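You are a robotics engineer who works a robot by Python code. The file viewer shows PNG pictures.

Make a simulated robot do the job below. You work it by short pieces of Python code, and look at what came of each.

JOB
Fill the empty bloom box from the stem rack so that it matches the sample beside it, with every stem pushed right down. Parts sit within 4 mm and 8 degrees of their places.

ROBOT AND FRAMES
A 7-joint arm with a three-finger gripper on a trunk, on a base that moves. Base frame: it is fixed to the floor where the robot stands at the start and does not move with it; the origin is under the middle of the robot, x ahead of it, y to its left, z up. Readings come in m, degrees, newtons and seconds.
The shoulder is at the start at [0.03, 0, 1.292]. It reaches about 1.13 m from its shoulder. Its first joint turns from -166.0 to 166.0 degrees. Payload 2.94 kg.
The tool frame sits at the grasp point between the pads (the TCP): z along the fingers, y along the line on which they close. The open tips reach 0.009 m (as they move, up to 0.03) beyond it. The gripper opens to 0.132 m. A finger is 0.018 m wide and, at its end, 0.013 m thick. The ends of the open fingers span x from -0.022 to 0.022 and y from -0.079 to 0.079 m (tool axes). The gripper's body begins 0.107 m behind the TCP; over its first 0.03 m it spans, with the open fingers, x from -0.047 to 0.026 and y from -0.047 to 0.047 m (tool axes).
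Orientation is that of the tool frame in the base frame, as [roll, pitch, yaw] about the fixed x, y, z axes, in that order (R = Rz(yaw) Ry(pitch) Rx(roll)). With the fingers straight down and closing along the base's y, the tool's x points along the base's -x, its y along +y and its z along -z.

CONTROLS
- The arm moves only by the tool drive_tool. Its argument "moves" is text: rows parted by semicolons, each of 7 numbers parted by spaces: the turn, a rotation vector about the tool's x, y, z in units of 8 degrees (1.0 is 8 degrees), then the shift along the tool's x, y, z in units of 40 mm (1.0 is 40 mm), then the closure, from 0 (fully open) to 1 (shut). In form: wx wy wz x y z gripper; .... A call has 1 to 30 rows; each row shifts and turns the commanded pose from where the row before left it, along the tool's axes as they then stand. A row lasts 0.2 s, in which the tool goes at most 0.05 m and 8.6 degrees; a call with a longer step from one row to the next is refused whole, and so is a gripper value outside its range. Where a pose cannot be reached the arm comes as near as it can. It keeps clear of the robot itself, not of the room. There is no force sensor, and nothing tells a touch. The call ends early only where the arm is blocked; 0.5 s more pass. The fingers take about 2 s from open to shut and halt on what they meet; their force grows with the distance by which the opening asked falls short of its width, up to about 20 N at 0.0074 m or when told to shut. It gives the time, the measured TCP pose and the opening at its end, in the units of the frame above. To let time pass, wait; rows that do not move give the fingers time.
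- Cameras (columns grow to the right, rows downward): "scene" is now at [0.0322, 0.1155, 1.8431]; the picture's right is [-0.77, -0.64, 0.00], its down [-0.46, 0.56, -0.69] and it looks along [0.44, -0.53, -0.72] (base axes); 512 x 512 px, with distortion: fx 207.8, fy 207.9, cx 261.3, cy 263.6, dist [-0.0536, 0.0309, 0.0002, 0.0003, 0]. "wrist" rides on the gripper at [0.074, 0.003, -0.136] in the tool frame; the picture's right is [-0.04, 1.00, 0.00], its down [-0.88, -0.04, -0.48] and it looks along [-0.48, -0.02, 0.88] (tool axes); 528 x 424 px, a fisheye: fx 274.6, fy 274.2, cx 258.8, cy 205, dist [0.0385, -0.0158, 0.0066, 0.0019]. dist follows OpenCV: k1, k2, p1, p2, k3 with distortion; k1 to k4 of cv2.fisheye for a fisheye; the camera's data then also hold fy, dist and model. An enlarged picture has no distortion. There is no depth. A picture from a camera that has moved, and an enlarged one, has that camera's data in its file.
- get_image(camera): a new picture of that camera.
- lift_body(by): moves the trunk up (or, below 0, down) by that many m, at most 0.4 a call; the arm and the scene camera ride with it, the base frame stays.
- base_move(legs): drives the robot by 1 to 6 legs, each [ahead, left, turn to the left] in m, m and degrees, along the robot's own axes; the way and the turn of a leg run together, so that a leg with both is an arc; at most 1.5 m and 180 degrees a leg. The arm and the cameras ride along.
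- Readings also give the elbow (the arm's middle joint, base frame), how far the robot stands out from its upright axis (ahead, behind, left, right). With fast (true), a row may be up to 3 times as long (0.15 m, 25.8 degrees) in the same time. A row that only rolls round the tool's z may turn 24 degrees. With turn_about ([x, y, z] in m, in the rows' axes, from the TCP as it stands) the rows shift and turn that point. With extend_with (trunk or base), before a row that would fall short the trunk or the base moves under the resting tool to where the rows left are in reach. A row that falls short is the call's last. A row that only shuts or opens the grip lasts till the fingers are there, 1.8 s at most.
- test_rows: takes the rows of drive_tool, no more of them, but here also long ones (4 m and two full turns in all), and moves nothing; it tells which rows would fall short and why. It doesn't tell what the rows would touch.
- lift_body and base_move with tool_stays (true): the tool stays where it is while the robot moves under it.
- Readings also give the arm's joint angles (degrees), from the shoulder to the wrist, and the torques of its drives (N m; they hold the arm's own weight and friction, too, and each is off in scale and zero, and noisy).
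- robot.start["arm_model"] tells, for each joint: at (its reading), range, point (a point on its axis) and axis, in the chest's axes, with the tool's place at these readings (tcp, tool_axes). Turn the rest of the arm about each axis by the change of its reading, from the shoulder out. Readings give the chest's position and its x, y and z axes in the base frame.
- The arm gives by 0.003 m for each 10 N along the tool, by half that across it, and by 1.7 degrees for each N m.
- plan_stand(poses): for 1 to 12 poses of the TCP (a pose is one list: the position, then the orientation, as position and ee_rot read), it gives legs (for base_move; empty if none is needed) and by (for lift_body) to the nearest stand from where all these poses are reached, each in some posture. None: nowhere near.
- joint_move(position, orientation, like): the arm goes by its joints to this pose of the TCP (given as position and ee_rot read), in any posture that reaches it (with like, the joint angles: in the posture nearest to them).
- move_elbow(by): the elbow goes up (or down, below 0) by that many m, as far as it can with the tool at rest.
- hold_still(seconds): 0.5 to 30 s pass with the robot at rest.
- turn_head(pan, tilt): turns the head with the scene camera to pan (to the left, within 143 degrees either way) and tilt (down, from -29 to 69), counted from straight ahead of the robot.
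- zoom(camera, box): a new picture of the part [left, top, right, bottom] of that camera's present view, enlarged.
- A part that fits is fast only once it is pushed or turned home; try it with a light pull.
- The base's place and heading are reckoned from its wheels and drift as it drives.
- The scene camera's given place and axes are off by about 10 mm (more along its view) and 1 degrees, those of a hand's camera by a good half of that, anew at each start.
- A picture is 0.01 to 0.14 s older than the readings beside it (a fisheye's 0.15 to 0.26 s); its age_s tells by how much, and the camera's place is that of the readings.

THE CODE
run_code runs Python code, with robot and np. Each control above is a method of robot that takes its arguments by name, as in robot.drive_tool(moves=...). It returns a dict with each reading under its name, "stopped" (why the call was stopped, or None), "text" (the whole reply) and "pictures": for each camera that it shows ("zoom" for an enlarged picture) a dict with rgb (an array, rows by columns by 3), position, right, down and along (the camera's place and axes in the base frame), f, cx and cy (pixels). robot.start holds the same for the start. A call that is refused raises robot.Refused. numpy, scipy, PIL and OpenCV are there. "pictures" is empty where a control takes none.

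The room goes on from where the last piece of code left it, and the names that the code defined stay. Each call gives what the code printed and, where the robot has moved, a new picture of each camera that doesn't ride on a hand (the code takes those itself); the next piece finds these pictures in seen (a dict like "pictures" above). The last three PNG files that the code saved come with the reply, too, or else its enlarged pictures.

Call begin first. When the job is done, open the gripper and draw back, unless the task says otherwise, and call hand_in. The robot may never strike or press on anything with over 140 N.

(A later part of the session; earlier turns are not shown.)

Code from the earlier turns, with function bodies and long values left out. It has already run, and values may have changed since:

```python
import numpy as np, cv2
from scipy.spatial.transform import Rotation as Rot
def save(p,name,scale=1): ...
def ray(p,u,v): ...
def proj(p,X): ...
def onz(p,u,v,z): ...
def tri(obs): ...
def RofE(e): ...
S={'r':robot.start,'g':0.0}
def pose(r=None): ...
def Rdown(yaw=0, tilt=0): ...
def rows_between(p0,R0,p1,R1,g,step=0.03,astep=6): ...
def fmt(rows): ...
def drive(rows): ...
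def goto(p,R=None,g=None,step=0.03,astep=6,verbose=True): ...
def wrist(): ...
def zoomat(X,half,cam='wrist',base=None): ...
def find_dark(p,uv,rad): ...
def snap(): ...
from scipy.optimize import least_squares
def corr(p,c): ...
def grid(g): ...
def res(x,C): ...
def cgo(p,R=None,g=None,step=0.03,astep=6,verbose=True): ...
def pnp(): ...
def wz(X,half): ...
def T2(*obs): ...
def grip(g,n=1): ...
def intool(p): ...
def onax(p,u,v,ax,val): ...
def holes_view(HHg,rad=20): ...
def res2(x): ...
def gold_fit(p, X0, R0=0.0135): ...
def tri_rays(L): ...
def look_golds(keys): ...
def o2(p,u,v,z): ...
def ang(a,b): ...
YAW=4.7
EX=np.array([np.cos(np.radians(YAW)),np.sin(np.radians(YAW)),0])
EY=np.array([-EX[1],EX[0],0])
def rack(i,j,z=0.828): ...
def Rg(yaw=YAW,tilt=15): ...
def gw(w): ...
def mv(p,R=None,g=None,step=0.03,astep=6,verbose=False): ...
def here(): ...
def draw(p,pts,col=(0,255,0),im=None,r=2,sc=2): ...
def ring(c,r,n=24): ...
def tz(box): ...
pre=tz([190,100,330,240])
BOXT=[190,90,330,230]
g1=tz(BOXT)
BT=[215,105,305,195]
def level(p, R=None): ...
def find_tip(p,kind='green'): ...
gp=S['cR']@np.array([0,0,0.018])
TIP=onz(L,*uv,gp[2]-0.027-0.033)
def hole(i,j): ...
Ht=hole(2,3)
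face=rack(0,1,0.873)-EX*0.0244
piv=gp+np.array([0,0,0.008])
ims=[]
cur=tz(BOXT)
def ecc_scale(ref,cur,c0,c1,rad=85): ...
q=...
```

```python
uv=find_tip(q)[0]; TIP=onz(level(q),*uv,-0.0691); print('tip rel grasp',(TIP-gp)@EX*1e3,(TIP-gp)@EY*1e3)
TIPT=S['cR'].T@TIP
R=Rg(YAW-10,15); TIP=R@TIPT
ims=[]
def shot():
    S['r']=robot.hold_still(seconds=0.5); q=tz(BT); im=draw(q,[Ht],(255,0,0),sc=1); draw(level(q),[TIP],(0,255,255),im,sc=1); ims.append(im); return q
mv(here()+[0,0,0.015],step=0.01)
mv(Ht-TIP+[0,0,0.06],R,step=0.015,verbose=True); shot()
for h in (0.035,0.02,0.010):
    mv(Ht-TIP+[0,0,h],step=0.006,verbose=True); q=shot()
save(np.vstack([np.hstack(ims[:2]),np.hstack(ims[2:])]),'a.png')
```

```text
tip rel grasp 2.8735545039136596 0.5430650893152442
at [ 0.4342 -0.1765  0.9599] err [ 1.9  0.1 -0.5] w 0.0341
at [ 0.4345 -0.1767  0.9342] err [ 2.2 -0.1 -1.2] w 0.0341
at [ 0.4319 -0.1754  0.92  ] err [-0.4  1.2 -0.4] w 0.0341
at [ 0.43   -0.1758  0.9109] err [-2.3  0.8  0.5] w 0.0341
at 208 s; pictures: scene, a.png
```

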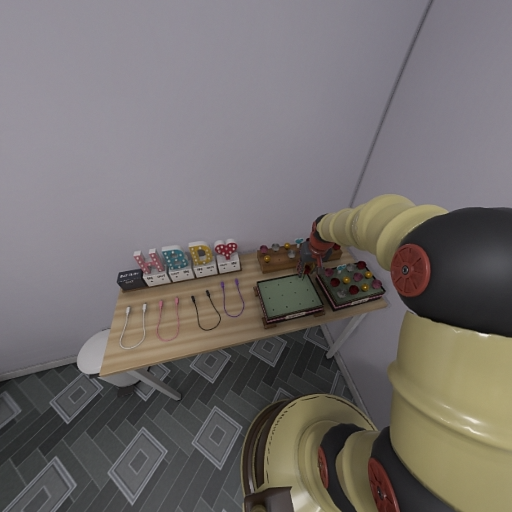

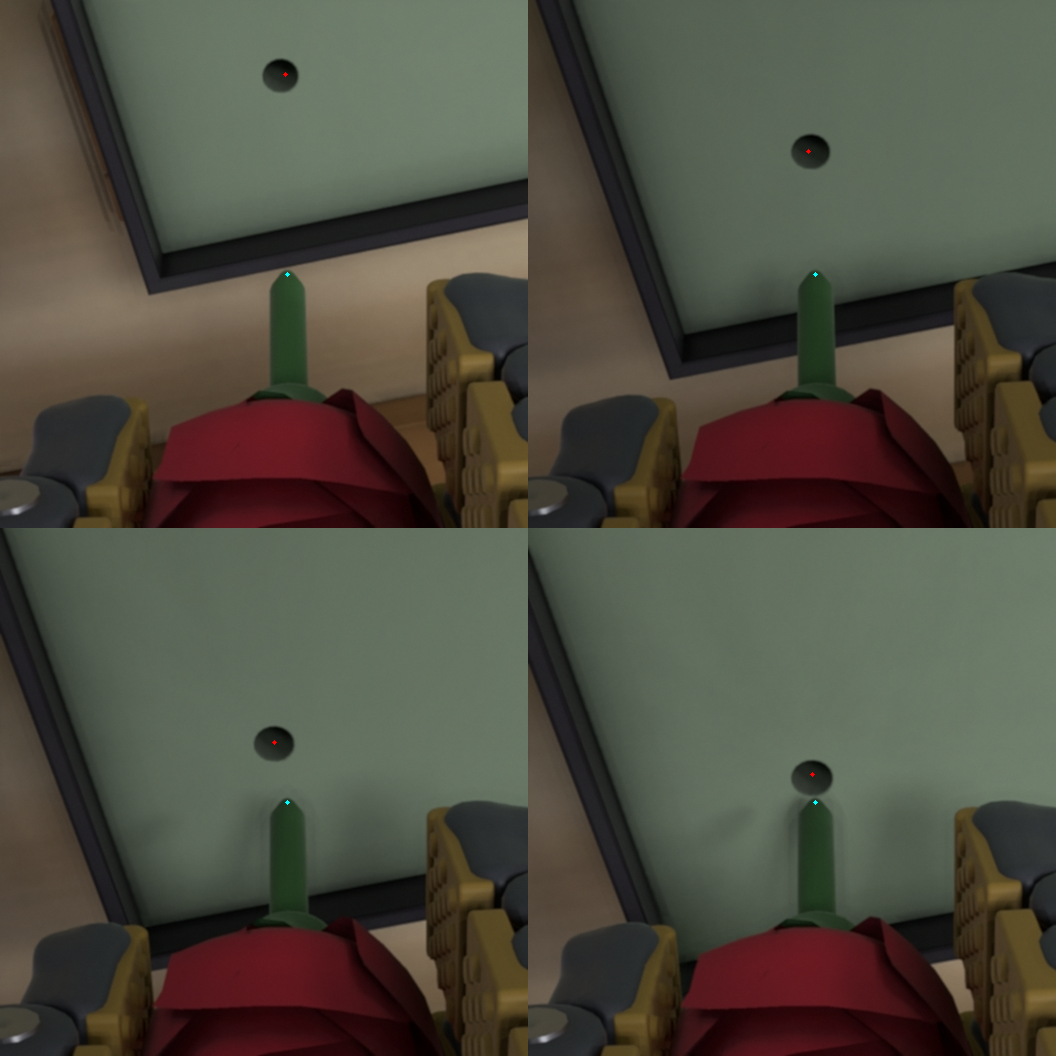

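```python
from scipy.ndimage import map_coordinates
ZF=0.8313; RH=0.00325
def tcpz(q):
    # TCP height from the reading and from the camera's place, averaged
    L=level(q); return 0.5*(pose()[0][2]+(q['position']-L['position'])[2])
def hole_rel(q,Ht,tipuv=None,zf=ZF,rh=RH,free=False):
    # hole centre relative to the TCP (world axes) from its outline
    L=level(q); zr=zf-tcpz(q)
    g=cv2.GaussianBlur(q['rgb'].astype(float).mean(2),(0,0),0.8)
    X0=onz(L,*proj(q,Ht)[0],zr); X0[2]=zr
    th=np.linspace(0,2*np.pi,48,endpoint=False);U=np.stack([np.cos(th),np.sin(th),0*th],1)
    def samp(P):
        uv=proj(L,P.reshape(-1,3));v=map_coordinates(g,[uv[:,1],uv[:,0]],order=1,mode='nearest')
        ok=np.ones(len(uv),bool) if tipuv is None else ~((np.abs(uv[:,0]-tipuv[0])<np.minimum(22,8+1.0*(uv[:,1]-tipuv[1]+6)))&(uv[:,1]>tipuv[1]-9))
        return v.reshape(P.shape[:-1]),ok.reshape(P.shape[:-1])
    ds=np.arange(-0.005,0.0051,0.00025);C=np.array([X0+[a,b,0] for a in ds for b in ds])
    vi,oi=samp(C[:,None]+U*(rh-0.0005));vo,oo=samp(C[:,None]+U*(rh+0.0005));ok=oi&oo
    scv=(np.clip((vo-vi)/(vo+1),-0.3,0.3)*ok).sum(1)/np.maximum(ok.sum(1),24);c=C[np.argmax(scv)]
    rr=np.arange(rh-0.0009,rh+0.0009,0.00005);v,ok=samp(c+U[:,None]*rr[None,:,None])
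    gr=np.gradient(v,axis=1);P=np.array([c+U[k]*rr[np.argmax(gr[k])] for k in range(48) if ok[k].all()])
    s=least_squares(lambda x:(np.linalg.norm(P[:,:2]-x[:2],axis=1)-(x[2] if free else rh))*1e3,np.r_[c[:2],rh] if free else c[:2],loss='soft_l1',f_scale=0.1,x_scale=1e-3)
    if free: print('hole radius',s.x[2])
    return np.array([s.x[0],s.x[1],zr]),scv.max()
hr,sv=hole_rel(q,Ht,uv,free=True); print((hr-TIP)*1e3,sv)
def align(Ht,TIP,h,tol=0.0006,n=5):
    tuv=None
    for k in range(n+1):
        S['r']=robot.hold_still(seconds=0.5); q=tz(BT); tuv=proj(level(q),TIP)[0]
        hr,sv=hole_rel(q,Ht,tuv); e=hr-TIP
        print('   hole-tip mm',np.round(e*1e3,1),'score %.2f'%sv)
        if sv<0.15: raise RuntimeError('hole not seen')
        if (np.hypot(e[0],e[1])<tol and abs(e[2]+h)<0.0015) or k==n: return q,e,hr
        cgo(S['cp']+e*[0.9,0.9,1]+[0,0,h],verbose=False)
ims=[]
q,e,hr=align(Ht,TIP,0.004); ims.append(draw(level(q),ring(hr,RH,12)+[TIP],(0,255,255),r=1,sc=1))
cgo(S['cp']+e+[0,0,-0.002],verbose=False); q=shot(); print((hole_rel(q,Ht,uv)[0]-TIP)*1e3)
save(np.hstack(ims),'a.png',1.5)
```

```text
hole radius 0.0029966223791503613
[  2.3641  -0.7294 -10.252 ] 0.3
   hole-tip mm [  2.5  -0.8 -10.3] score 0.30
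   hole-tip mm [ 0.1  0.5 -4.9] score 0.30
[-0.0114 -0.0724  2.0478]
at 210 s; pictures: scene, a.png
```

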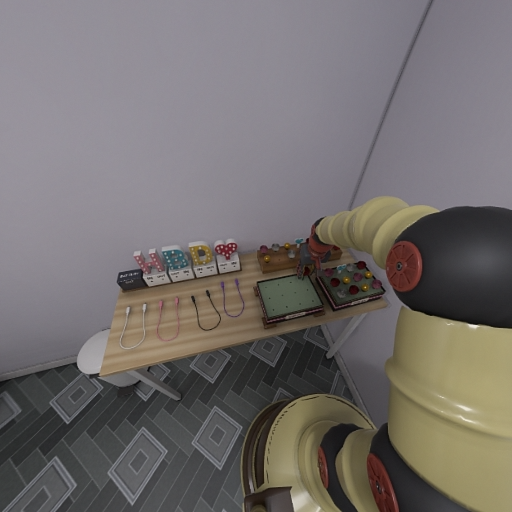

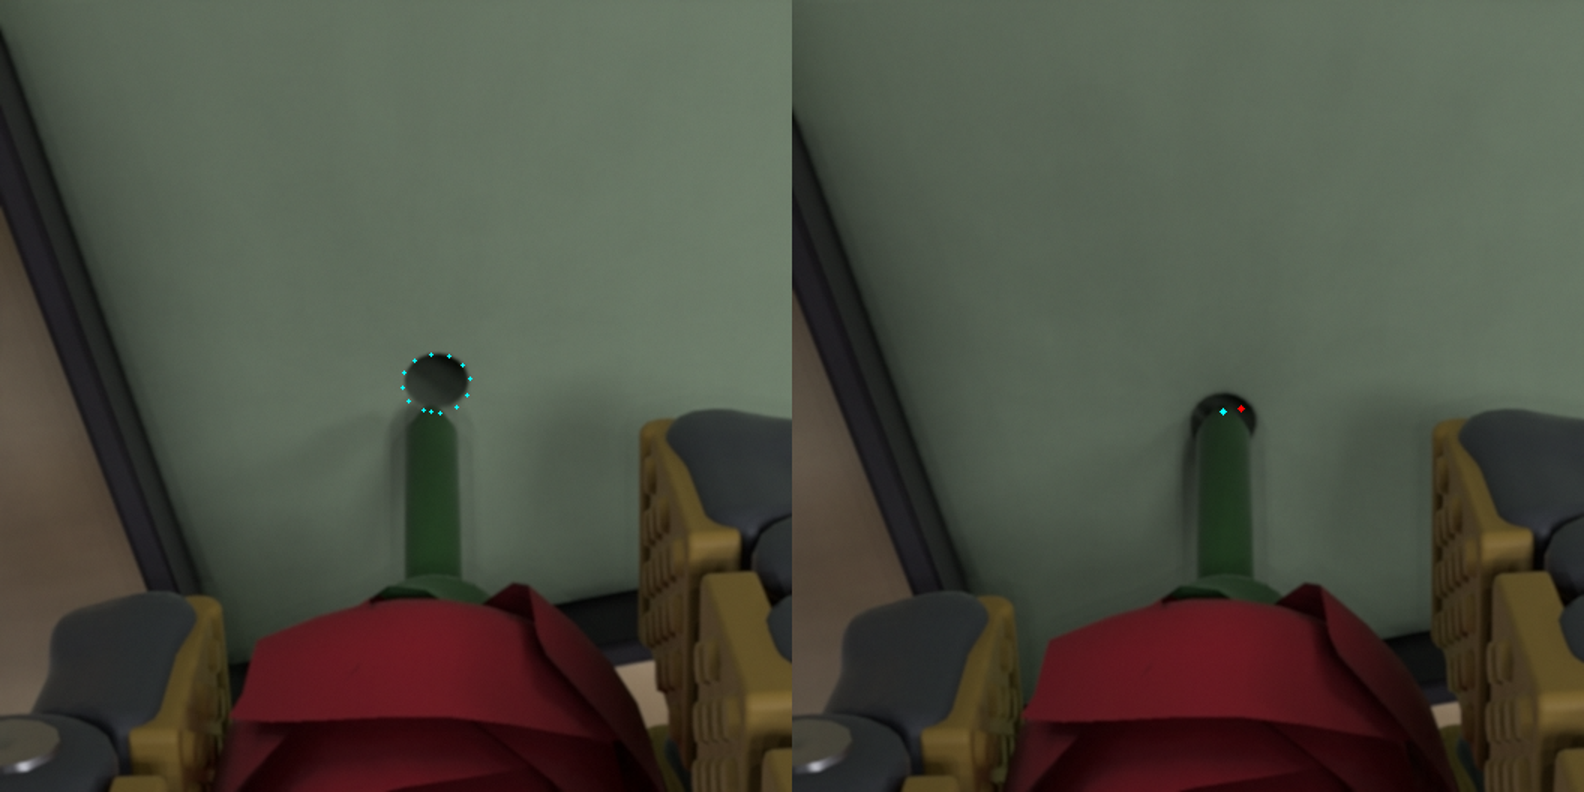

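```python
RH=0.003; S['free']=False
c0=S['cp'].copy(); ims=[]
for d in (0.006,0.014,0.022,0.029):
    cgo(c0+[0,0,-d],step=0.008,verbose=False); S['r']=robot.hold_still(seconds=0.5)
    q=tz([195,120,325,250]); ims.append(draw(level(q),[TIP],(0,255,255),sc=1))
    print(d,S['r']['position'],'dz mm %.1f'%((tcpz(q)-here()[2])*1e3),S['r']['width'],S['r']['joint torques'])
save(np.vstack([np.hstack(ims[:2]),np.hstack(ims[2:])]),'a.png')
save(zoomat(Ht+[0,0,0.02],42,cam='scene'),'s.png',2)
```

```text
0.006 [0.4345, -0.1772, 0.8923] dz mm 1.1 0.0341 [-1.31, -22.97, -22.79, -11.39, 0.05, -0.66, 0.39]
0.014 [0.4335, -0.1776, 0.8852] dz mm 1.3 0.0341 [-1.19, -22.97, -22.94, -11.23, 0.05, -0.74, 0.36]
0.022 [0.4331, -0.1771, 0.8767] dz mm 1.4 0.0341 [-1.21, -23.65, -22.84, -10.75, 0.06, -0.6, 0.35]
0.029 [0.4323, -0.1765, 0.8706] dz mm 2.1 0.0341 [-1.22, -23.23, -22.96, -10.72, 0.07, -0.64, 0.35]
at 215 s; pictures: scene, a.png, s.png
```

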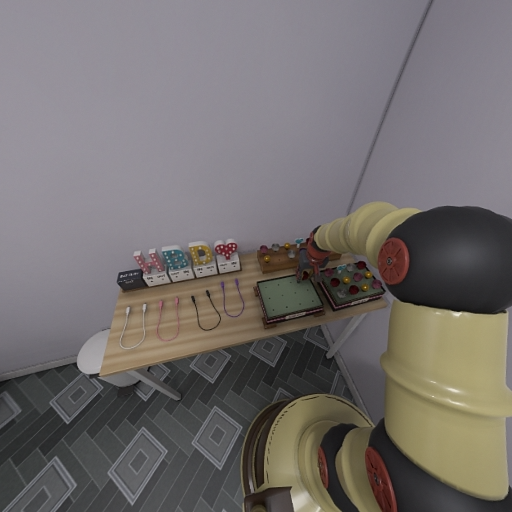

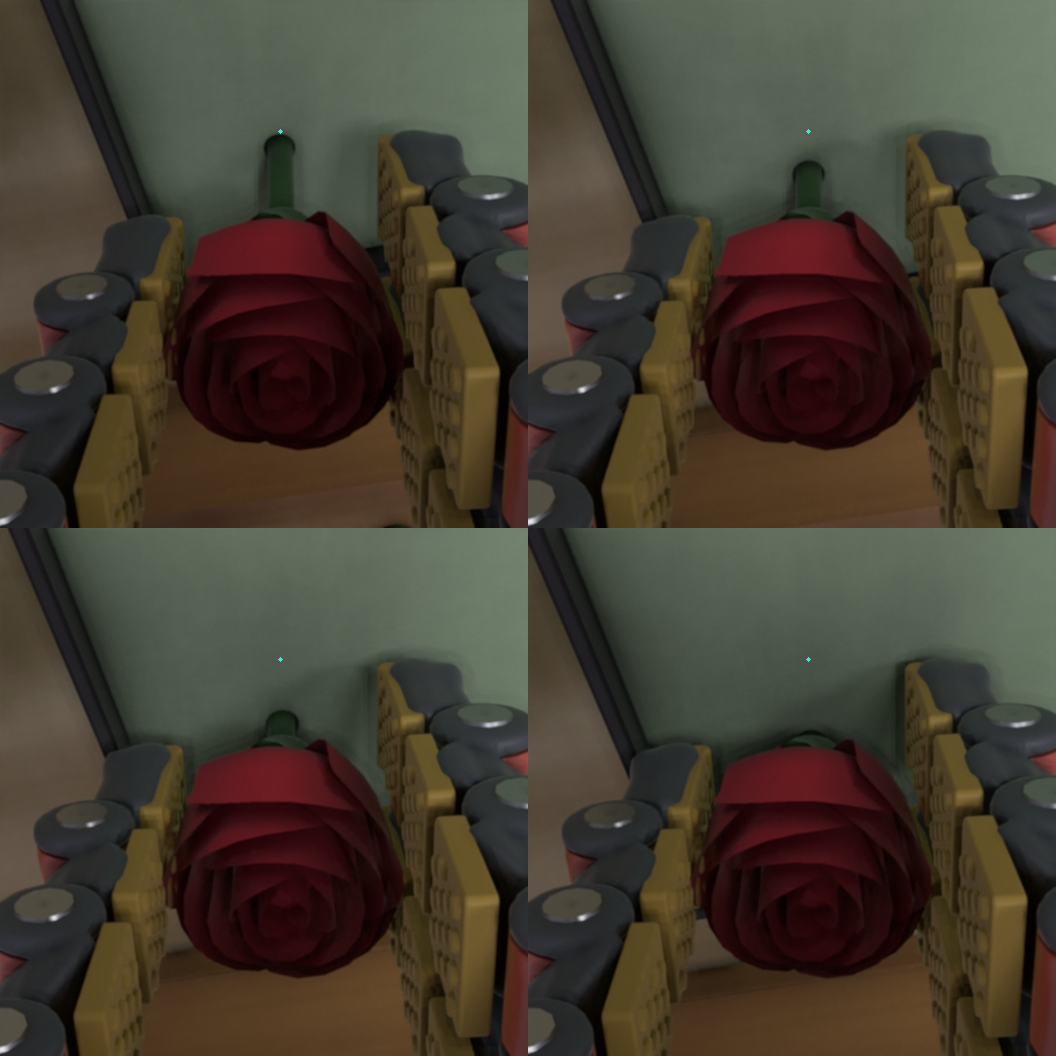

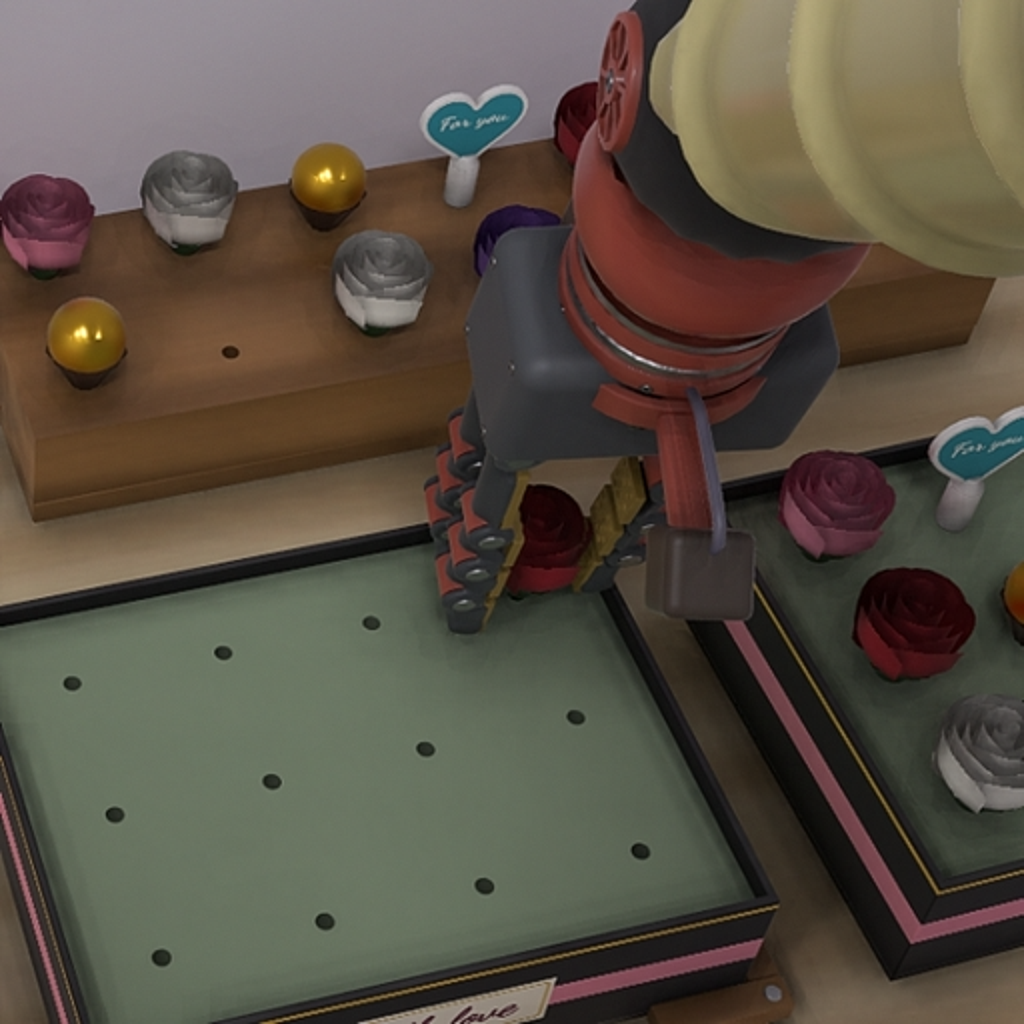

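```python
grip(gw(0.041)); S['r']=robot.hold_still(seconds=0.5); print(S['r']['width'])
ims=[tz([195,120,325,250])['rgb']]
cgo(S['cp']+[0,0,0.05],step=0.008,verbose=False); S['free']=True
S['r']=robot.hold_still(seconds=0.5); ims.append(tz([195,90,325,220])['rgb'])
RP=Rg(YAW,0); ZTOP=ZF+0.039
mv(np.array([Ht[0],Ht[1],ZTOP+0.03+0.02]),RP,g=1.0,step=0.015); grip(1.0); print(S['r']['width'])
mv(np.array([Ht[0],Ht[1],ZTOP+0.03+0.010]),step=0.005,verbose=True); S['r']=robot.hold_still(seconds=0.5)
ims.append(tz([195,110,325,240])['rgb']); ims.append(cv2.resize(zoomat(Ht+[0,0,0.02],42,cam='scene')['rgb'],(528,528)))
save(np.vstack([np.hstack(ims[:2]),np.hstack(ims[2:])]),'a.png')
```

```text
0.0411
0.0
at [ 0.4402 -0.1773  0.9098] err [ 0.3 -0.5 -0.5] w 0.0
at 221 s; pictures: scene, a.png
```

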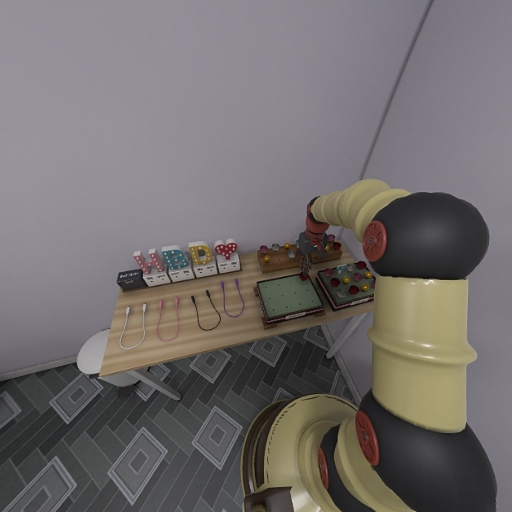

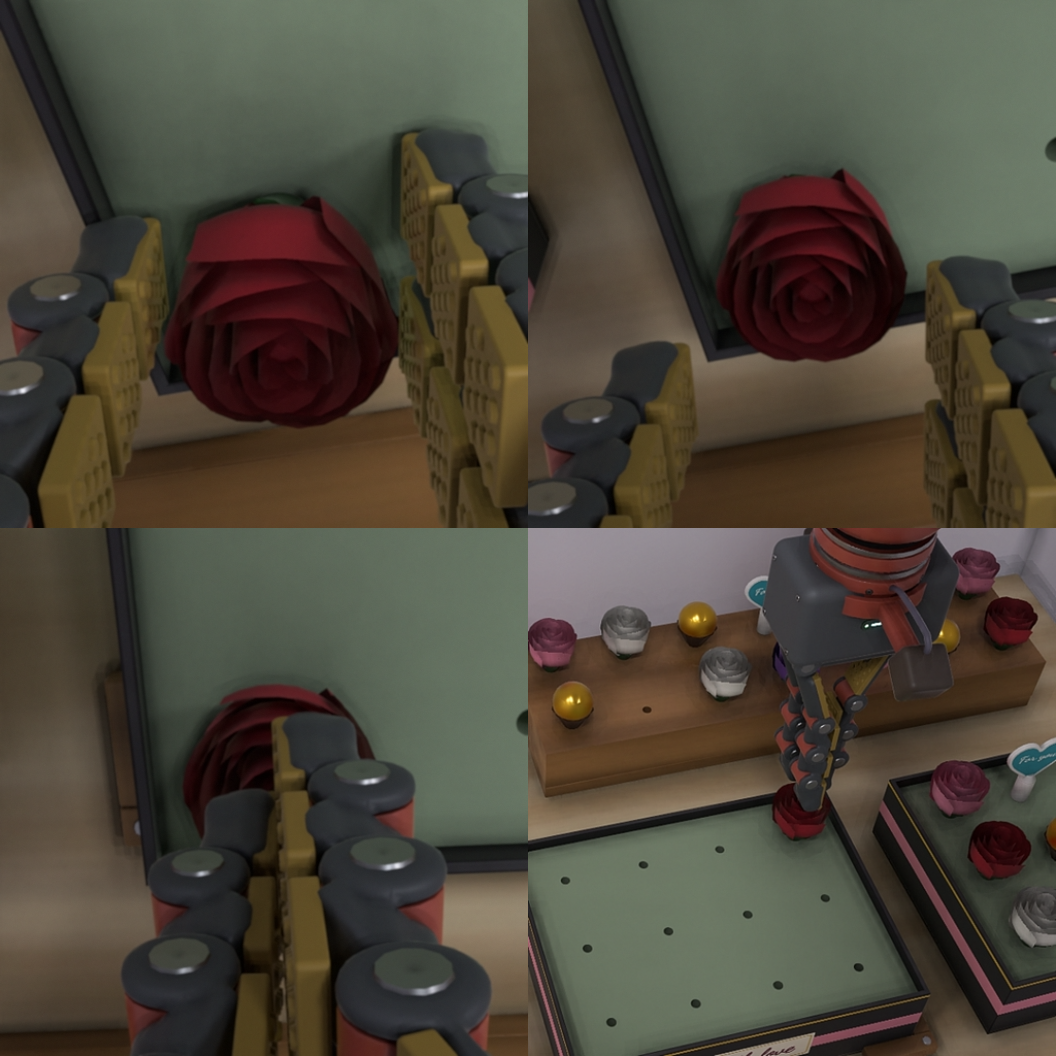

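```python
AM=robot.start['arm_model']
def jac(r):
    # linear Jacobian (3x7) at the TCP, base frame
    q=np.radians(np.array(r['joint angles'])-np.array(AM['at']));Rr=np.eye(3);t=np.zeros(3);ax=[];pt=[]
    for a,p_,dq in zip(AM['axis'],AM['point'],q):
        a=Rr@np.array(a);p_=Rr@np.array(p_)+t;ax.append(a);pt.append(p_)
        Q=Rot.from_rotvec(a/np.linalg.norm(a)*dq).as_matrix();Rr=Q@Rr;t=Q@(t-p_)+p_
    tcp=Rr@np.array(AM['tcp'])+t
    return np.array(r['chest axes']).T@np.array([np.cross(a,tcp-p_) for a,p_ in zip(ax,pt)]).T
def torq(n=3):
    T=[]
    for k in range(n): S['r']=robot.hold_still(seconds=0.5);T.append(S['r']['joint torques'])
    return np.mean(T,0)
def fz(T,T0):
    j=jac(S['r'])[2,1:4]; return float(-(T-T0)[1:4]@j/(j@j))
S['free']=False; T0=torq(); c0=S['cp'].copy(); ims=[]
for d in (0.004,0.008,0.010,0.012,0.014,0.016):
    cgo(c0+[0,0,-d],verbose=False); T=torq(2); q=tz([205,130,315,240]); ims.append(q['rgb']); F=fz(T,T0)
    print(d,'z %.4f'%tcpz(q),'cmd %.4f'%here()[2],'F %.1f'%F,T)
    if F>12: break
while len(ims)<6: ims.append(ims[0]*0)
save(np.vstack([np.hstack(ims[:3]),np.hstack(ims[3:])]),'a.png')
cgo(c0+[0,0,0.03],step=0.01,verbose=False); S['free']=True
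```

```text
0.004 z 0.9070 cmd 0.9063 F -0.2 [ -1.19  -27.43  -23.735 -11.205  -0.01   -0.175   0.335]
0.008 z 0.9025 cmd 0.9023 F -0.0 [ -1.09  -27.23  -23.705 -11.32   -0.03   -0.155   0.335]
0.01 z 0.9008 cmd 0.9003 F -0.2 [ -1.15  -27.39  -23.715 -11.275  -0.01   -0.155   0.355]
0.012 z 0.8988 cmd 0.8983 F -0.3 [ -1.175 -27.505 -23.76  -11.265  -0.015  -0.155   0.345]
0.014 z 0.8978 cmd 0.8963 F 2.6 [ -1.16  -25.57  -22.325 -10.645  -0.055  -0.22    0.36 ]
0.016 z 0.8977 cmd 0.8943 F 7.3 [ -2.05  -22.69  -19.785  -9.33    0.375  -0.565   0.33 ]
at 234 s; pictures: scene, a.png
```

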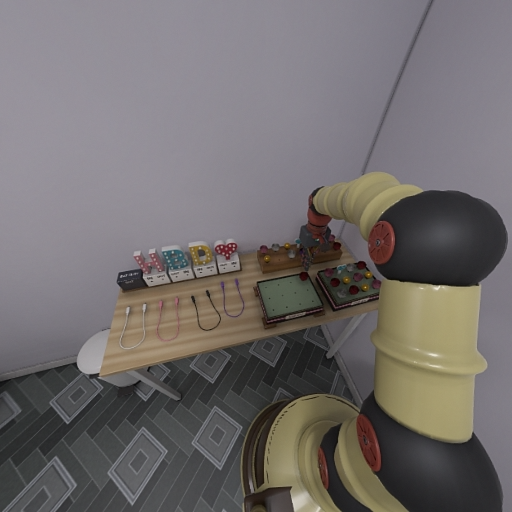

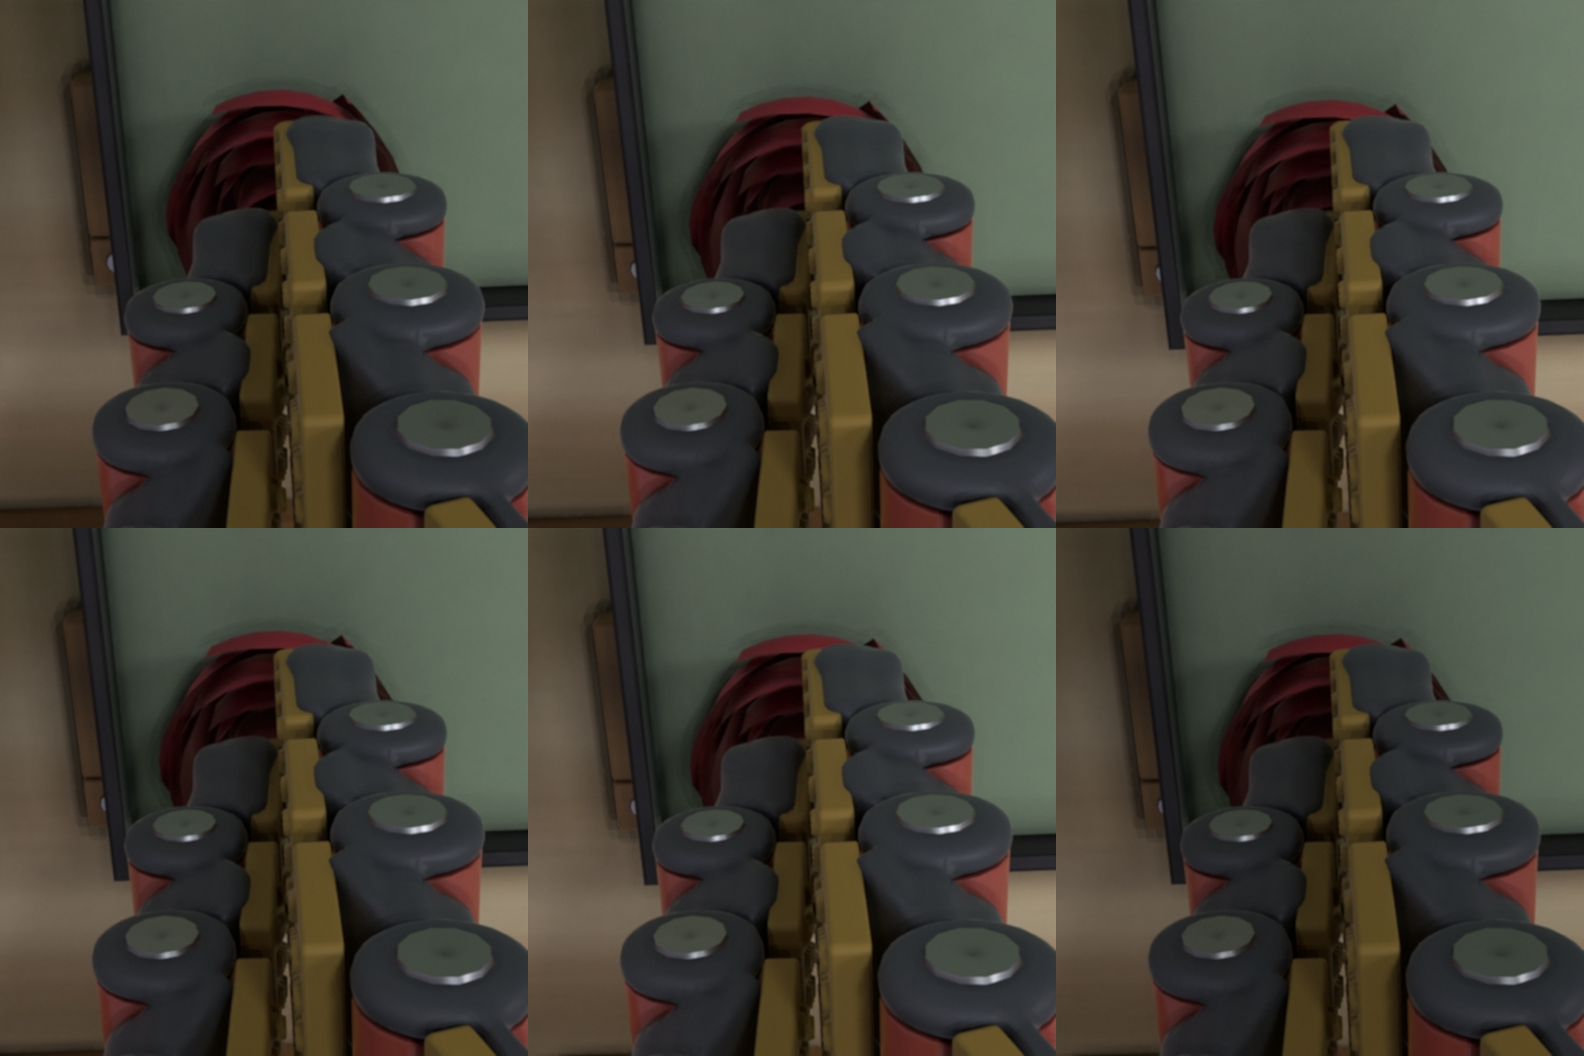

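```python
grip(gw(0.07))
mv([Ht[0]-0.06,Ht[1],0.93],Rg(YAW,25),step=0.02)
mv([Ht[0]-0.06,Ht[1],0.895],Rg(YAW,32),step=0.02); S['r']=robot.hold_still(seconds=0.5); print(S['r']['joint angles'])
q=wz(Ht+[0,0,0.02],44); im=draw(q,ring(Ht,0.005,12)+[Ht+[0,0,0.0385]],(0,255,255)); save(im,'a.png')
mv([Ht[0]-0.02,Ht[1],0.96],Rg(YAW,15),step=0.02)
```

```text
[17.0, -20.4, 47.2, 109.3, 39.1, 17.8, -56.3]
at 240 s; pictures: scene, a.png
```

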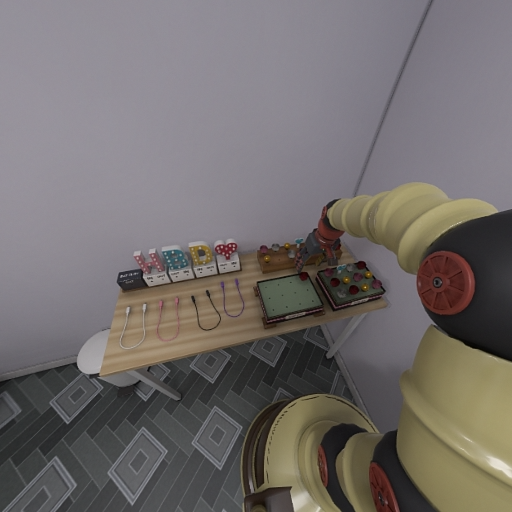

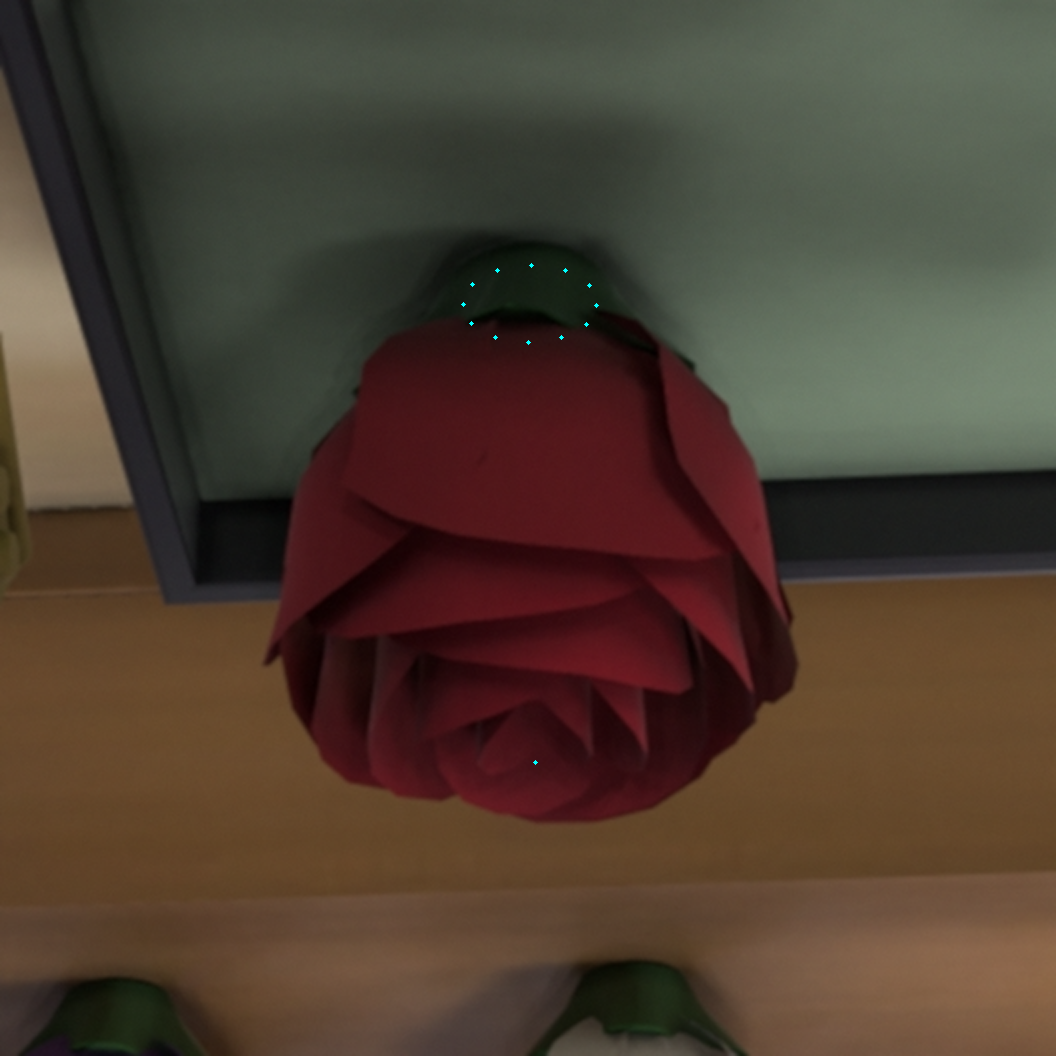

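```python
def rectify(p,c,half,res=0.0002):
    t=np.arange(-half,half+res/2,res);A_,B_=np.meshgrid(t,t,indexing='ij')
    P=c+A_.reshape(-1,1)*EX+B_.reshape(-1,1)*EY;uv=proj(p,P).astype(np.float32).reshape(len(t),len(t),2)
    return cv2.remap(p['rgb'],uv[...,0],uv[...,1],cv2.INTER_LINEAR,borderMode=cv2.BORDER_REPLICATE)
def feat(im):
    a=cv2.GaussianBlur(np.log(im.max(2).astype(np.float32)+8),(0,0),1.0);a=a-cv2.GaussianBlur(a,(0,0),6)
    return a/np.sqrt(cv2.GaussianBlur(a*a,(0,0),10)+1e-3)
ROSE_T=feat(rectify(pre,rack(0,1,0.862)+0.0006*EX+0.00045*EY,0.015))
def head_rel(q,X,kind):
    # centre of a head relative to the TCP, world axes
    L=level(q);zt=tcpz(q)
    if kind=='gold':
        c=np.array([X[0],X[1],X[2]+0.024]);f=gold_fit(q,c,0.0145)
        u,v=proj(q,f[0]+f[1]*0.2)[0];return onz(L,u,v,c[2]-zt),f[3]
    c=np.array([X[0],X[1],X[2]+0.034]);c0=onz(L,*proj(q,c)[0],c[2]-zt)
    m=cv2.matchTemplate(feat(rectify(L,c0,0.020)),ROSE_T,cv2.TM_CCOEFF_NORMED);_,v,_,loc=cv2.minMaxLoc(m)
    return c0+(loc[1]-25)*0.0002*EX+(loc[0]-25)*0.0002*EY,v
def rest(): S['r']=robot.hold_still(seconds=0.5)
ZC=0.99
def pick(i,j,kind,side=0.0):
    global GP,HG,ims
    X=rack(i,j);R=Rg();HG=0.027 if kind=='rose' else 0.0245
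    GP=R@np.array([0,0,0.018 if kind=='rose' else 0.020]);PG=X+[0,0,HG]-GP
    wo=0.044 if kind=='rose' else 0.040
    S['free']=True;h=here()
    if h[2]<0.95: mv([h[0],h[1],0.95],step=0.02)
    mv([PG[0],PG[1],0.95],R,g=gw(wo),step=0.03);grip(gw(wo))
    mv(PG+[0,0,0.032],step=0.02);ims=[]
    for dz in (0.032,0.016,0.0,0.0):
        rest();q=tz([190,100,330,240]);c,v=head_rel(q,X,kind);e=c-GP;e[2]=PG[2]-tcpz(q)
        print('  pick dz',dz,'e mm',np.round([e@EX*1e3,e@EY*1e3,e[2]*1e3],1),'score %.2f'%v)
        im=draw(level(q),ring(c,0.018 if kind=='rose' else 0.0145,16),(0,255,0),r=1,sc=1)
        if np.hypot(e[0],e[1])>0.005 or (kind=='rose' and v<0.25): save(im,'a.png',2); raise RuntimeError('head not where expected')
        nd=max(0,dz-0.016)
        if dz==0 and np.abs(e).max()<0.0009: break
        cgo(S['cp']+e*[0.8,0.8,1]+[0,0,nd],verbose=False)
    ims.append(im);S['zg']=tcpz(q)
    grip(gw(0.030 if kind=='rose' else 0.0225));rest();ims.append(tz([190,100,330,240])['rgb']);print('  width',S['r']['width'])
    S['zg']=0.5*(S['zg']+tcpz(tz([190,100,330,240])))
    cgo(S['cp']+[0,0,0.048],step=0.008,verbose=False);rest()
    q=tz(BT);ims.append(q['rgb']);return q
def set_tip(q,uv=None):
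    global TIP,TUV
    TUV=find_tip(q)[0] if uv is None else np.array(uv,float)
    TIP=onz(level(q),*TUV,0.828-0.0325-S['zg']);print('  tip px',TUV,'rel grasp mm',np.round([(TIP-GP)@EX*1e3,(TIP-GP)@EY*1e3,(TIP-GP)[2]*1e3],1))
def show(ims,name='a.png',cols=3):
    L=[cv2.resize(i,(528,528)) for i in ims]
    while len(L)%cols: L.append(L[0]*0)
    save(np.vstack([np.hstack(L[k:k+cols]) for k in range(0,len(L),cols)]),name)
def carry(Ht):
    h=here();mv([h[0],h[1],ZC],step=0.012);P=Ht-TIP
    mv([P[0],P[1],ZC],step=0.015);rest();ims.append(draw(level(tz(BT)),[TIP],(0,255,255),im=tz(BT)['rgb'].copy(),sc=1));print('  width',S['r']['width'])
q=pick(0,2,'rose');set_tip(q);Ht=hole(2,2);carry(Ht);show(ims,cols=2)
```

```text
at [ 0.5694 -0.1628  0.9472] err mm [-0.1 -1.3 -4.9] rot err [0.28 0.12 0.08] w 0.0436 t 242.6
at [ 0.5695 -0.1614  0.9024] err mm [-0.1  0.1 -4.4] rot err [0.28 0.12 0.08] w 0.0436 t 244.6
  pick dz 0.032 e mm [  2.   -0.2 -30.3] score 0.92
  pick dz 0.016 e mm [  2.   -0.4 -16.5] score 0.85
  pick dz 0.0 e mm [-0.4  1.2 -1.6] score 0.76
  pick dz 0.0 e mm [ 0.7 -0.6 -0.3] score 0.74
  width 0.035
  tip px [280.0781 219.    ] rel grasp mm [ -1.   -0.2 -60. ]
at [ 0.4333 -0.1234  0.9869] err mm [ 2.1 -0.9 -5.5] rot err [0.26 0.32 0.08] w 0.035 t 256.4
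  width 0.035
at 257 s; pictures: scene, a.png
```

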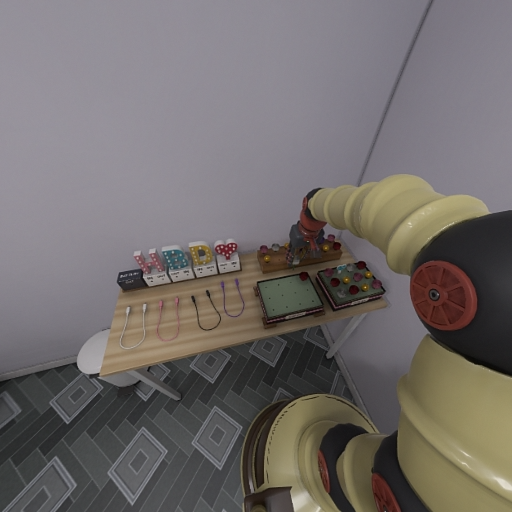

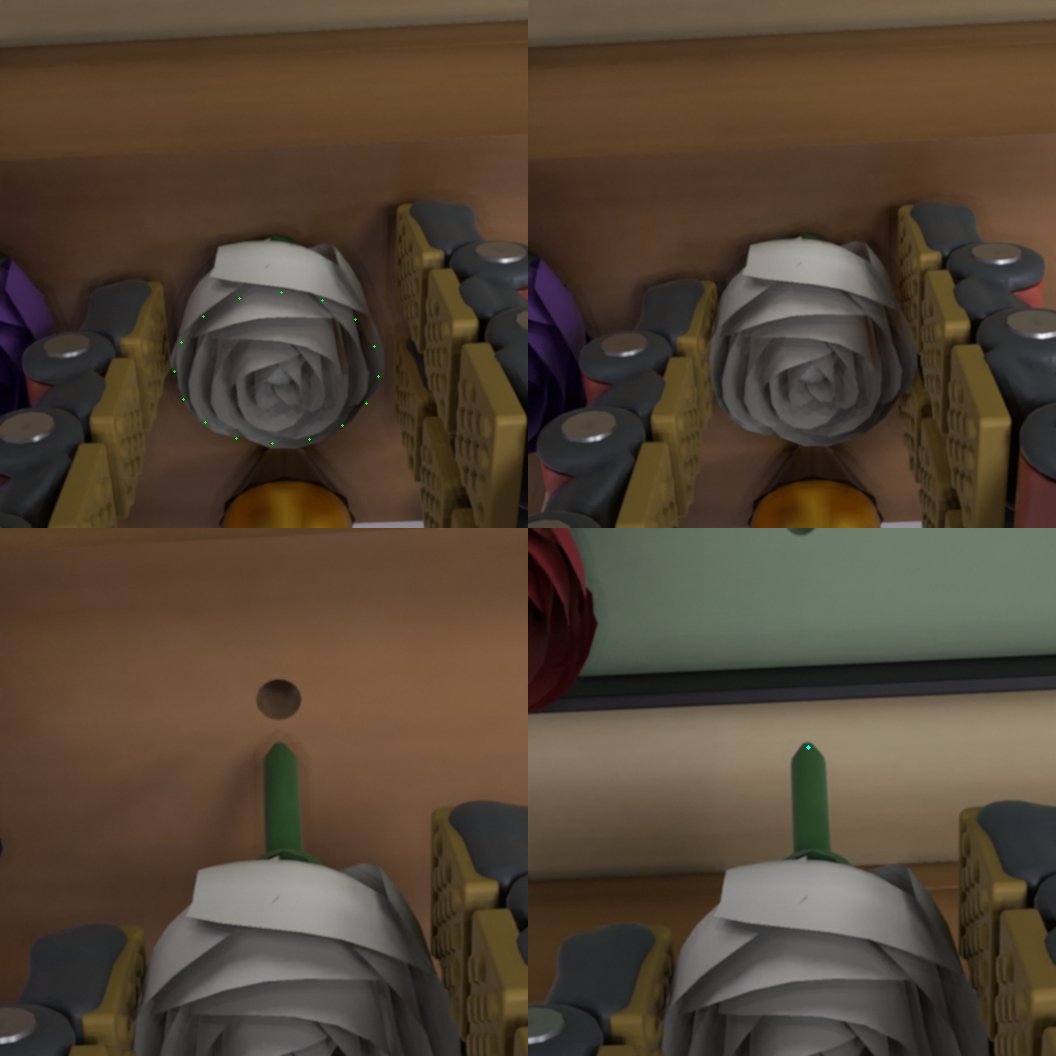

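```python
def find_tip2(p,thr=0.13):
    rgb=cv2.GaussianBlur(p['rgb'].astype(float),(0,0),1.0)
    sc_=(rgb[...,1]-rgb[...,0])/(rgb.sum(2)+1)
    m=cv2.morphologyEx((sc_>thr).astype(np.uint8),cv2.MORPH_OPEN,np.ones((3,3)))
    n,lab,st,cen=cv2.connectedComponentsWithStats(m)
    if n<2: return np.array([0,0.])
    i=max(range(1,n),key=lambda i:st[i][4]);ys,xs=np.nonzero(lab==i);y0=ys.min()
    return np.array([xs[ys<y0+20].mean(),y0+3.])
def check_tip(q):
    t=find_tip2(q)
    if np.linalg.norm(t-TUV)>7: save(q,'b.png',2); raise RuntimeError('tip moved %s %s'%(t,TUV))
def dip(Ht,check=True):
    mv(Ht-TIP+[0,0,0.030],step=0.012);rest()
    if check: check_tip(tz(BT))
    mv(Ht-TIP+[0,0,0.012],step=0.01);rest()
    if check: check_tip(tz(BT))
    q,e,hr=align(Ht,TIP,0.005,tol=0.0007);ims.append(draw(level(q),ring(hr,RH,12)+[TIP],(0,255,255),r=1,sc=1))
    S['free']=False;S['T0']=torq(2)
    cgo(S['cp']+e+[0,0,-0.004],verbose=False);F=fz(torq(1),S['T0']);q=tz(BT);ims.append(draw(level(q),[TIP],(0,255,255),r=1,sc=1))
    print('  dipped: depth %.1f F %.1f'%((ZF-tcpz(q)-TIP[2])*1e3,F));return F
def sink(depth,Fmax=9):
    for k in range(8):
        q=tz([195,110,325,240]);d=ZF-tcpz(q)-TIP[2];F=fz(np.array(S['r']['joint torques']),S['T0'])
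        print('  depth %.1f F %.1f w %.4f'%(d*1e3,F,S['r']['width']),np.round((pose()[0]+TIP-Ht)[:2]*1e3,1))
        if F>Fmax or d>depth-0.001: break
        cgo(S['cp']+[0,0,-min(0.009,depth-d)],verbose=False);rest()
    ims.append(q['rgb']);return F
def release(wo,shift=0.0):
    S['g']=gw(wo)
    if shift: cgo(S['cp']+EY*shift,verbose=False)
    grip(gw(wo));rest();ims.append(tz([195,110,325,240])['rgb'])
    cgo(S['cp']+[0,0,0.036],step=0.012,verbose=False);S['free']=True
    cgo(S['cp']+[0,0,0.02],verbose=False);rest();ims.append(tz([195,70,325,200])['rgb'])
ims=[]
F=dip(Ht)
if F<3: F=sink(0.028)
show(ims)
```

```text
hole-tip mm [  1.6  -1.1 -12.4] score 0.30
   hole-tip mm [-0.1 -1.2 -5.2] score 0.30
   hole-tip mm [ 0.4  0.3 -5. ] score 0.29
  dipped: depth 4.6 F -0.0
  depth 4.6 F -0.0 w 0.0350 [ 0.3 -1.1]
  depth 13.2 F 0.1 w 0.0350 [ 1.  -0.9]
  depth 21.9 F 0.0 w 0.0350 [-0.3 -0.7]
  depth 27.5 F -0.8 w 0.0350 [ 0.8 -1.8]
at 269 s; pictures: scene, a.png
```

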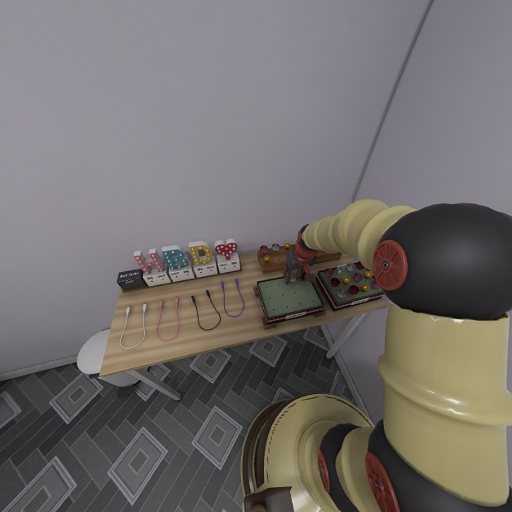

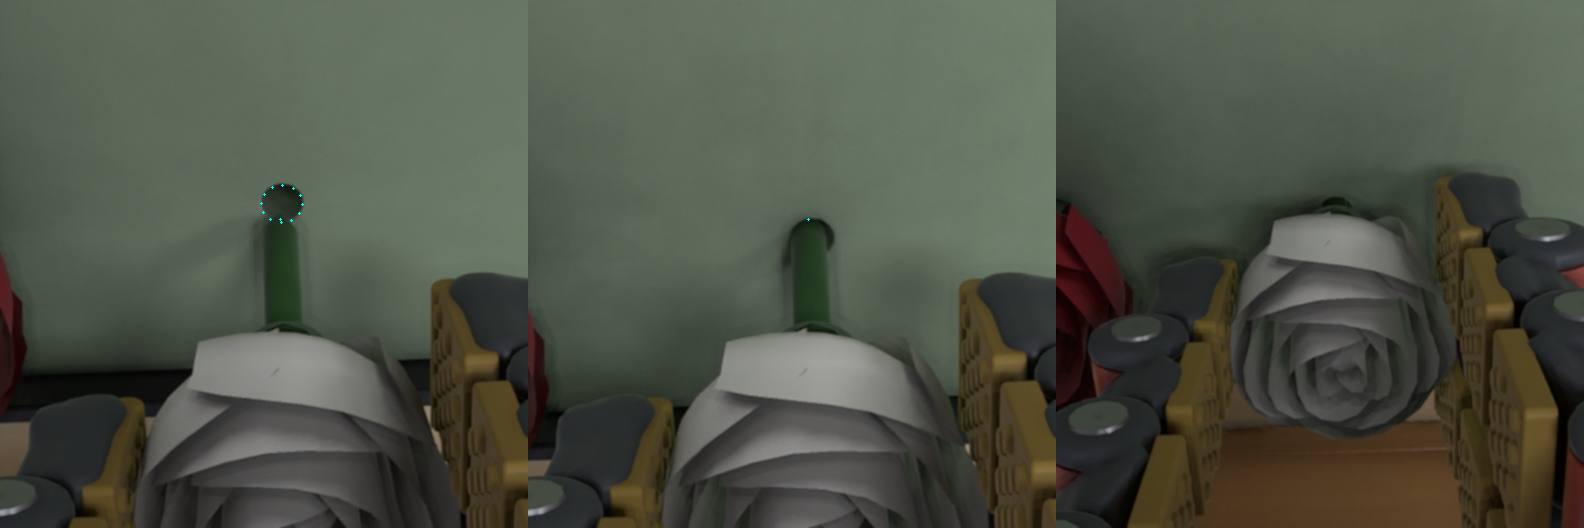

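```python
PRESS={}
def press(ij,top=0.0365,Fgoal=8,yaw=YAW,name=None):
    Ht=hole(*ij);S['free']=True;z0=ZF+top+0.03;h=here()
    zs=max(h[2],z0+0.025)
    mv([h[0],h[1],zs],step=0.015)
    mv([Ht[0],Ht[1],zs],Rg(yaw,0),step=0.02);grip(1.0)
    mv([Ht[0],Ht[1],z0+0.008],step=0.01);S['free']=False;T0=torq(2)
    e=Ht-pose()[0];e[2]=0;log=[]
    cgo(S['cp']+e*0.6+[0,0,-0.005],verbose=False)
    for k in range(9):
        F=fz(torq(1),T0);q=tz([205,130,315,240]);log.append((round((tcpz(q)-0.03-ZF)*1e3,1),round(F,1)))
        if F>Fgoal: break
        cgo(S['cp']+[0,0,-0.002],verbose=False)
    print('  press',ij,'(top above foam mm, N):',[(float(a),b) for a,b in log]);PRESS[ij]=log
    cgo(S['cp']+[0,0,0.012],step=0.006,verbose=False);cgo(S['cp']+[0,0,0.03],verbose=False);S['free']=True;rest();ims.append(tz([195,70,325,200])['rgb'])
ims=[];release(0.041,0.001);press((2,2));show(ims)
q=pick(1,0,'rose');set_tip(q);Ht=hole(2,0);carry(Ht);show(ims,'b.png',cols=4)
```

```text
press (2, 2) (top above foam mm, N): [(40.9, -0.2), (38.5, 0.0), (36.6, 1.8), (37.0, 5.7), (37.1, 8.9)]
  pick dz 0.032 e mm [  0.9  -0.8 -32.7] score 0.91
  pick dz 0.016 e mm [  1.3  -0.1 -15. ] score 0.84
  pick dz 0.0 e mm [ 0.9 -1.4 -0.7] score 0.70
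  pick dz 0.0 e mm [-1.4  1.2  1.1] score 0.74
  width 0.0351
  tip px [286.8152 217.    ] rel grasp mm [ -1.5   0.8 -59.7]
at [ 0.6225 -0.0414  0.9876] err mm [ 0.3 -0.  -4.7] rot err [-0.12  0.29 -0.13] w 0.0351 t 299.4
  width 0.0351
at 303 s; pictures: scene, a.png
```

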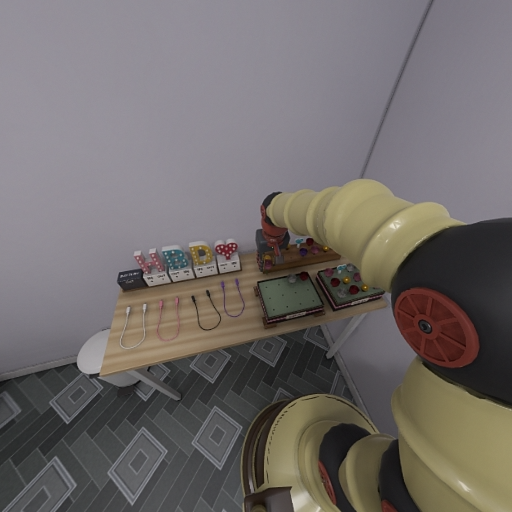

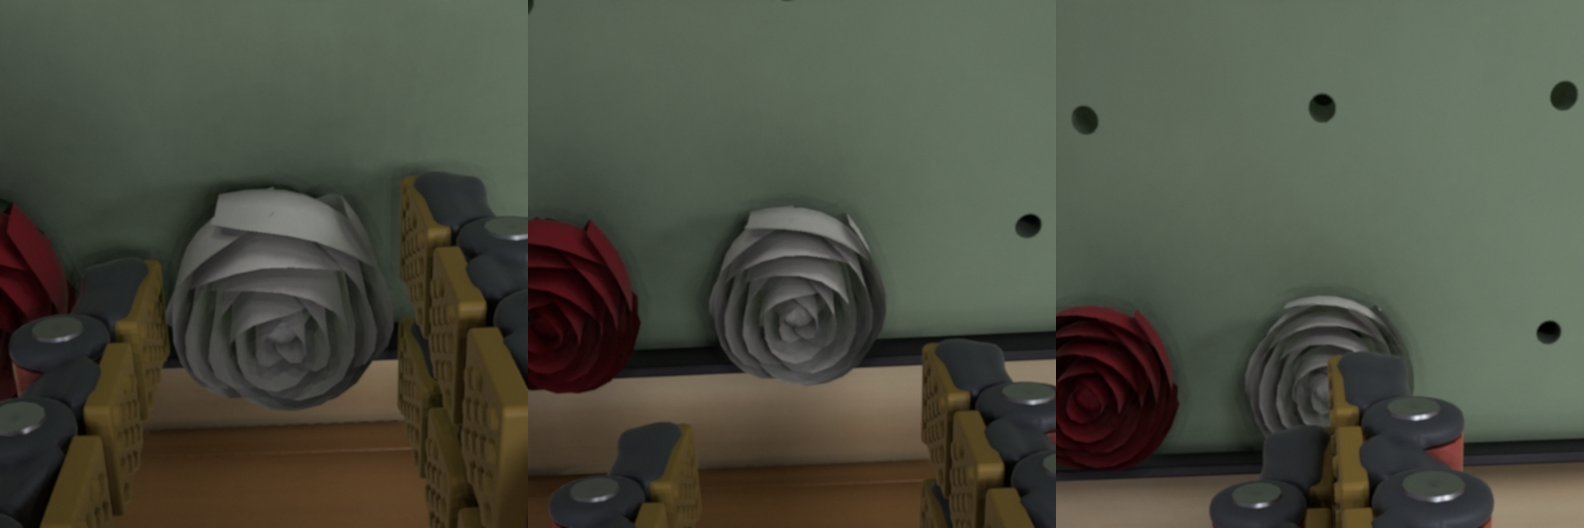

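```python
show(ims,'b.png',cols=2)
ims=[]
F=dip(Ht)
if F<3:
    F=sink(0.030)
    if F<3: release(0.042);press((2,0))
show(ims)
```

```text
hole-tip mm [  0.8   0.7 -11.5] score 0.30
   hole-tip mm [-0.5 -0.6 -5. ] score 0.30
   hole-tip mm [-0.5 -0.6 -5.1] score 0.30
   hole-tip mm [ 0.5  0.3 -5.2] score 0.30
  dipped: depth 4.0 F -0.4
  depth 4.0 F -0.4 w 0.0351 [ 1.7 -0.4]
  depth 13.6 F 0.1 w 0.0351 [1.2 0.2]
  depth 19.6 F -0.0 w 0.0351 [ 0.2 -0. ]
  depth 30.0 F -1.0 w 0.0351 [ 1.6 -0.6]
at [ 0.4302 -0.0148  0.9069] err mm [ 4.6  0.4 -1.2] rot err [ 0.18  0.22 -0.1 ] w 0.0 t 322.7
  press (2, 0) (top above foam mm, N): [(39.6, -0.0), (37.2, 0.3), (36.4, 4.0), (36.4, 7.9), (36.4, 11.7)]
at 331 s; pictures: scene, b.png, a.png
```

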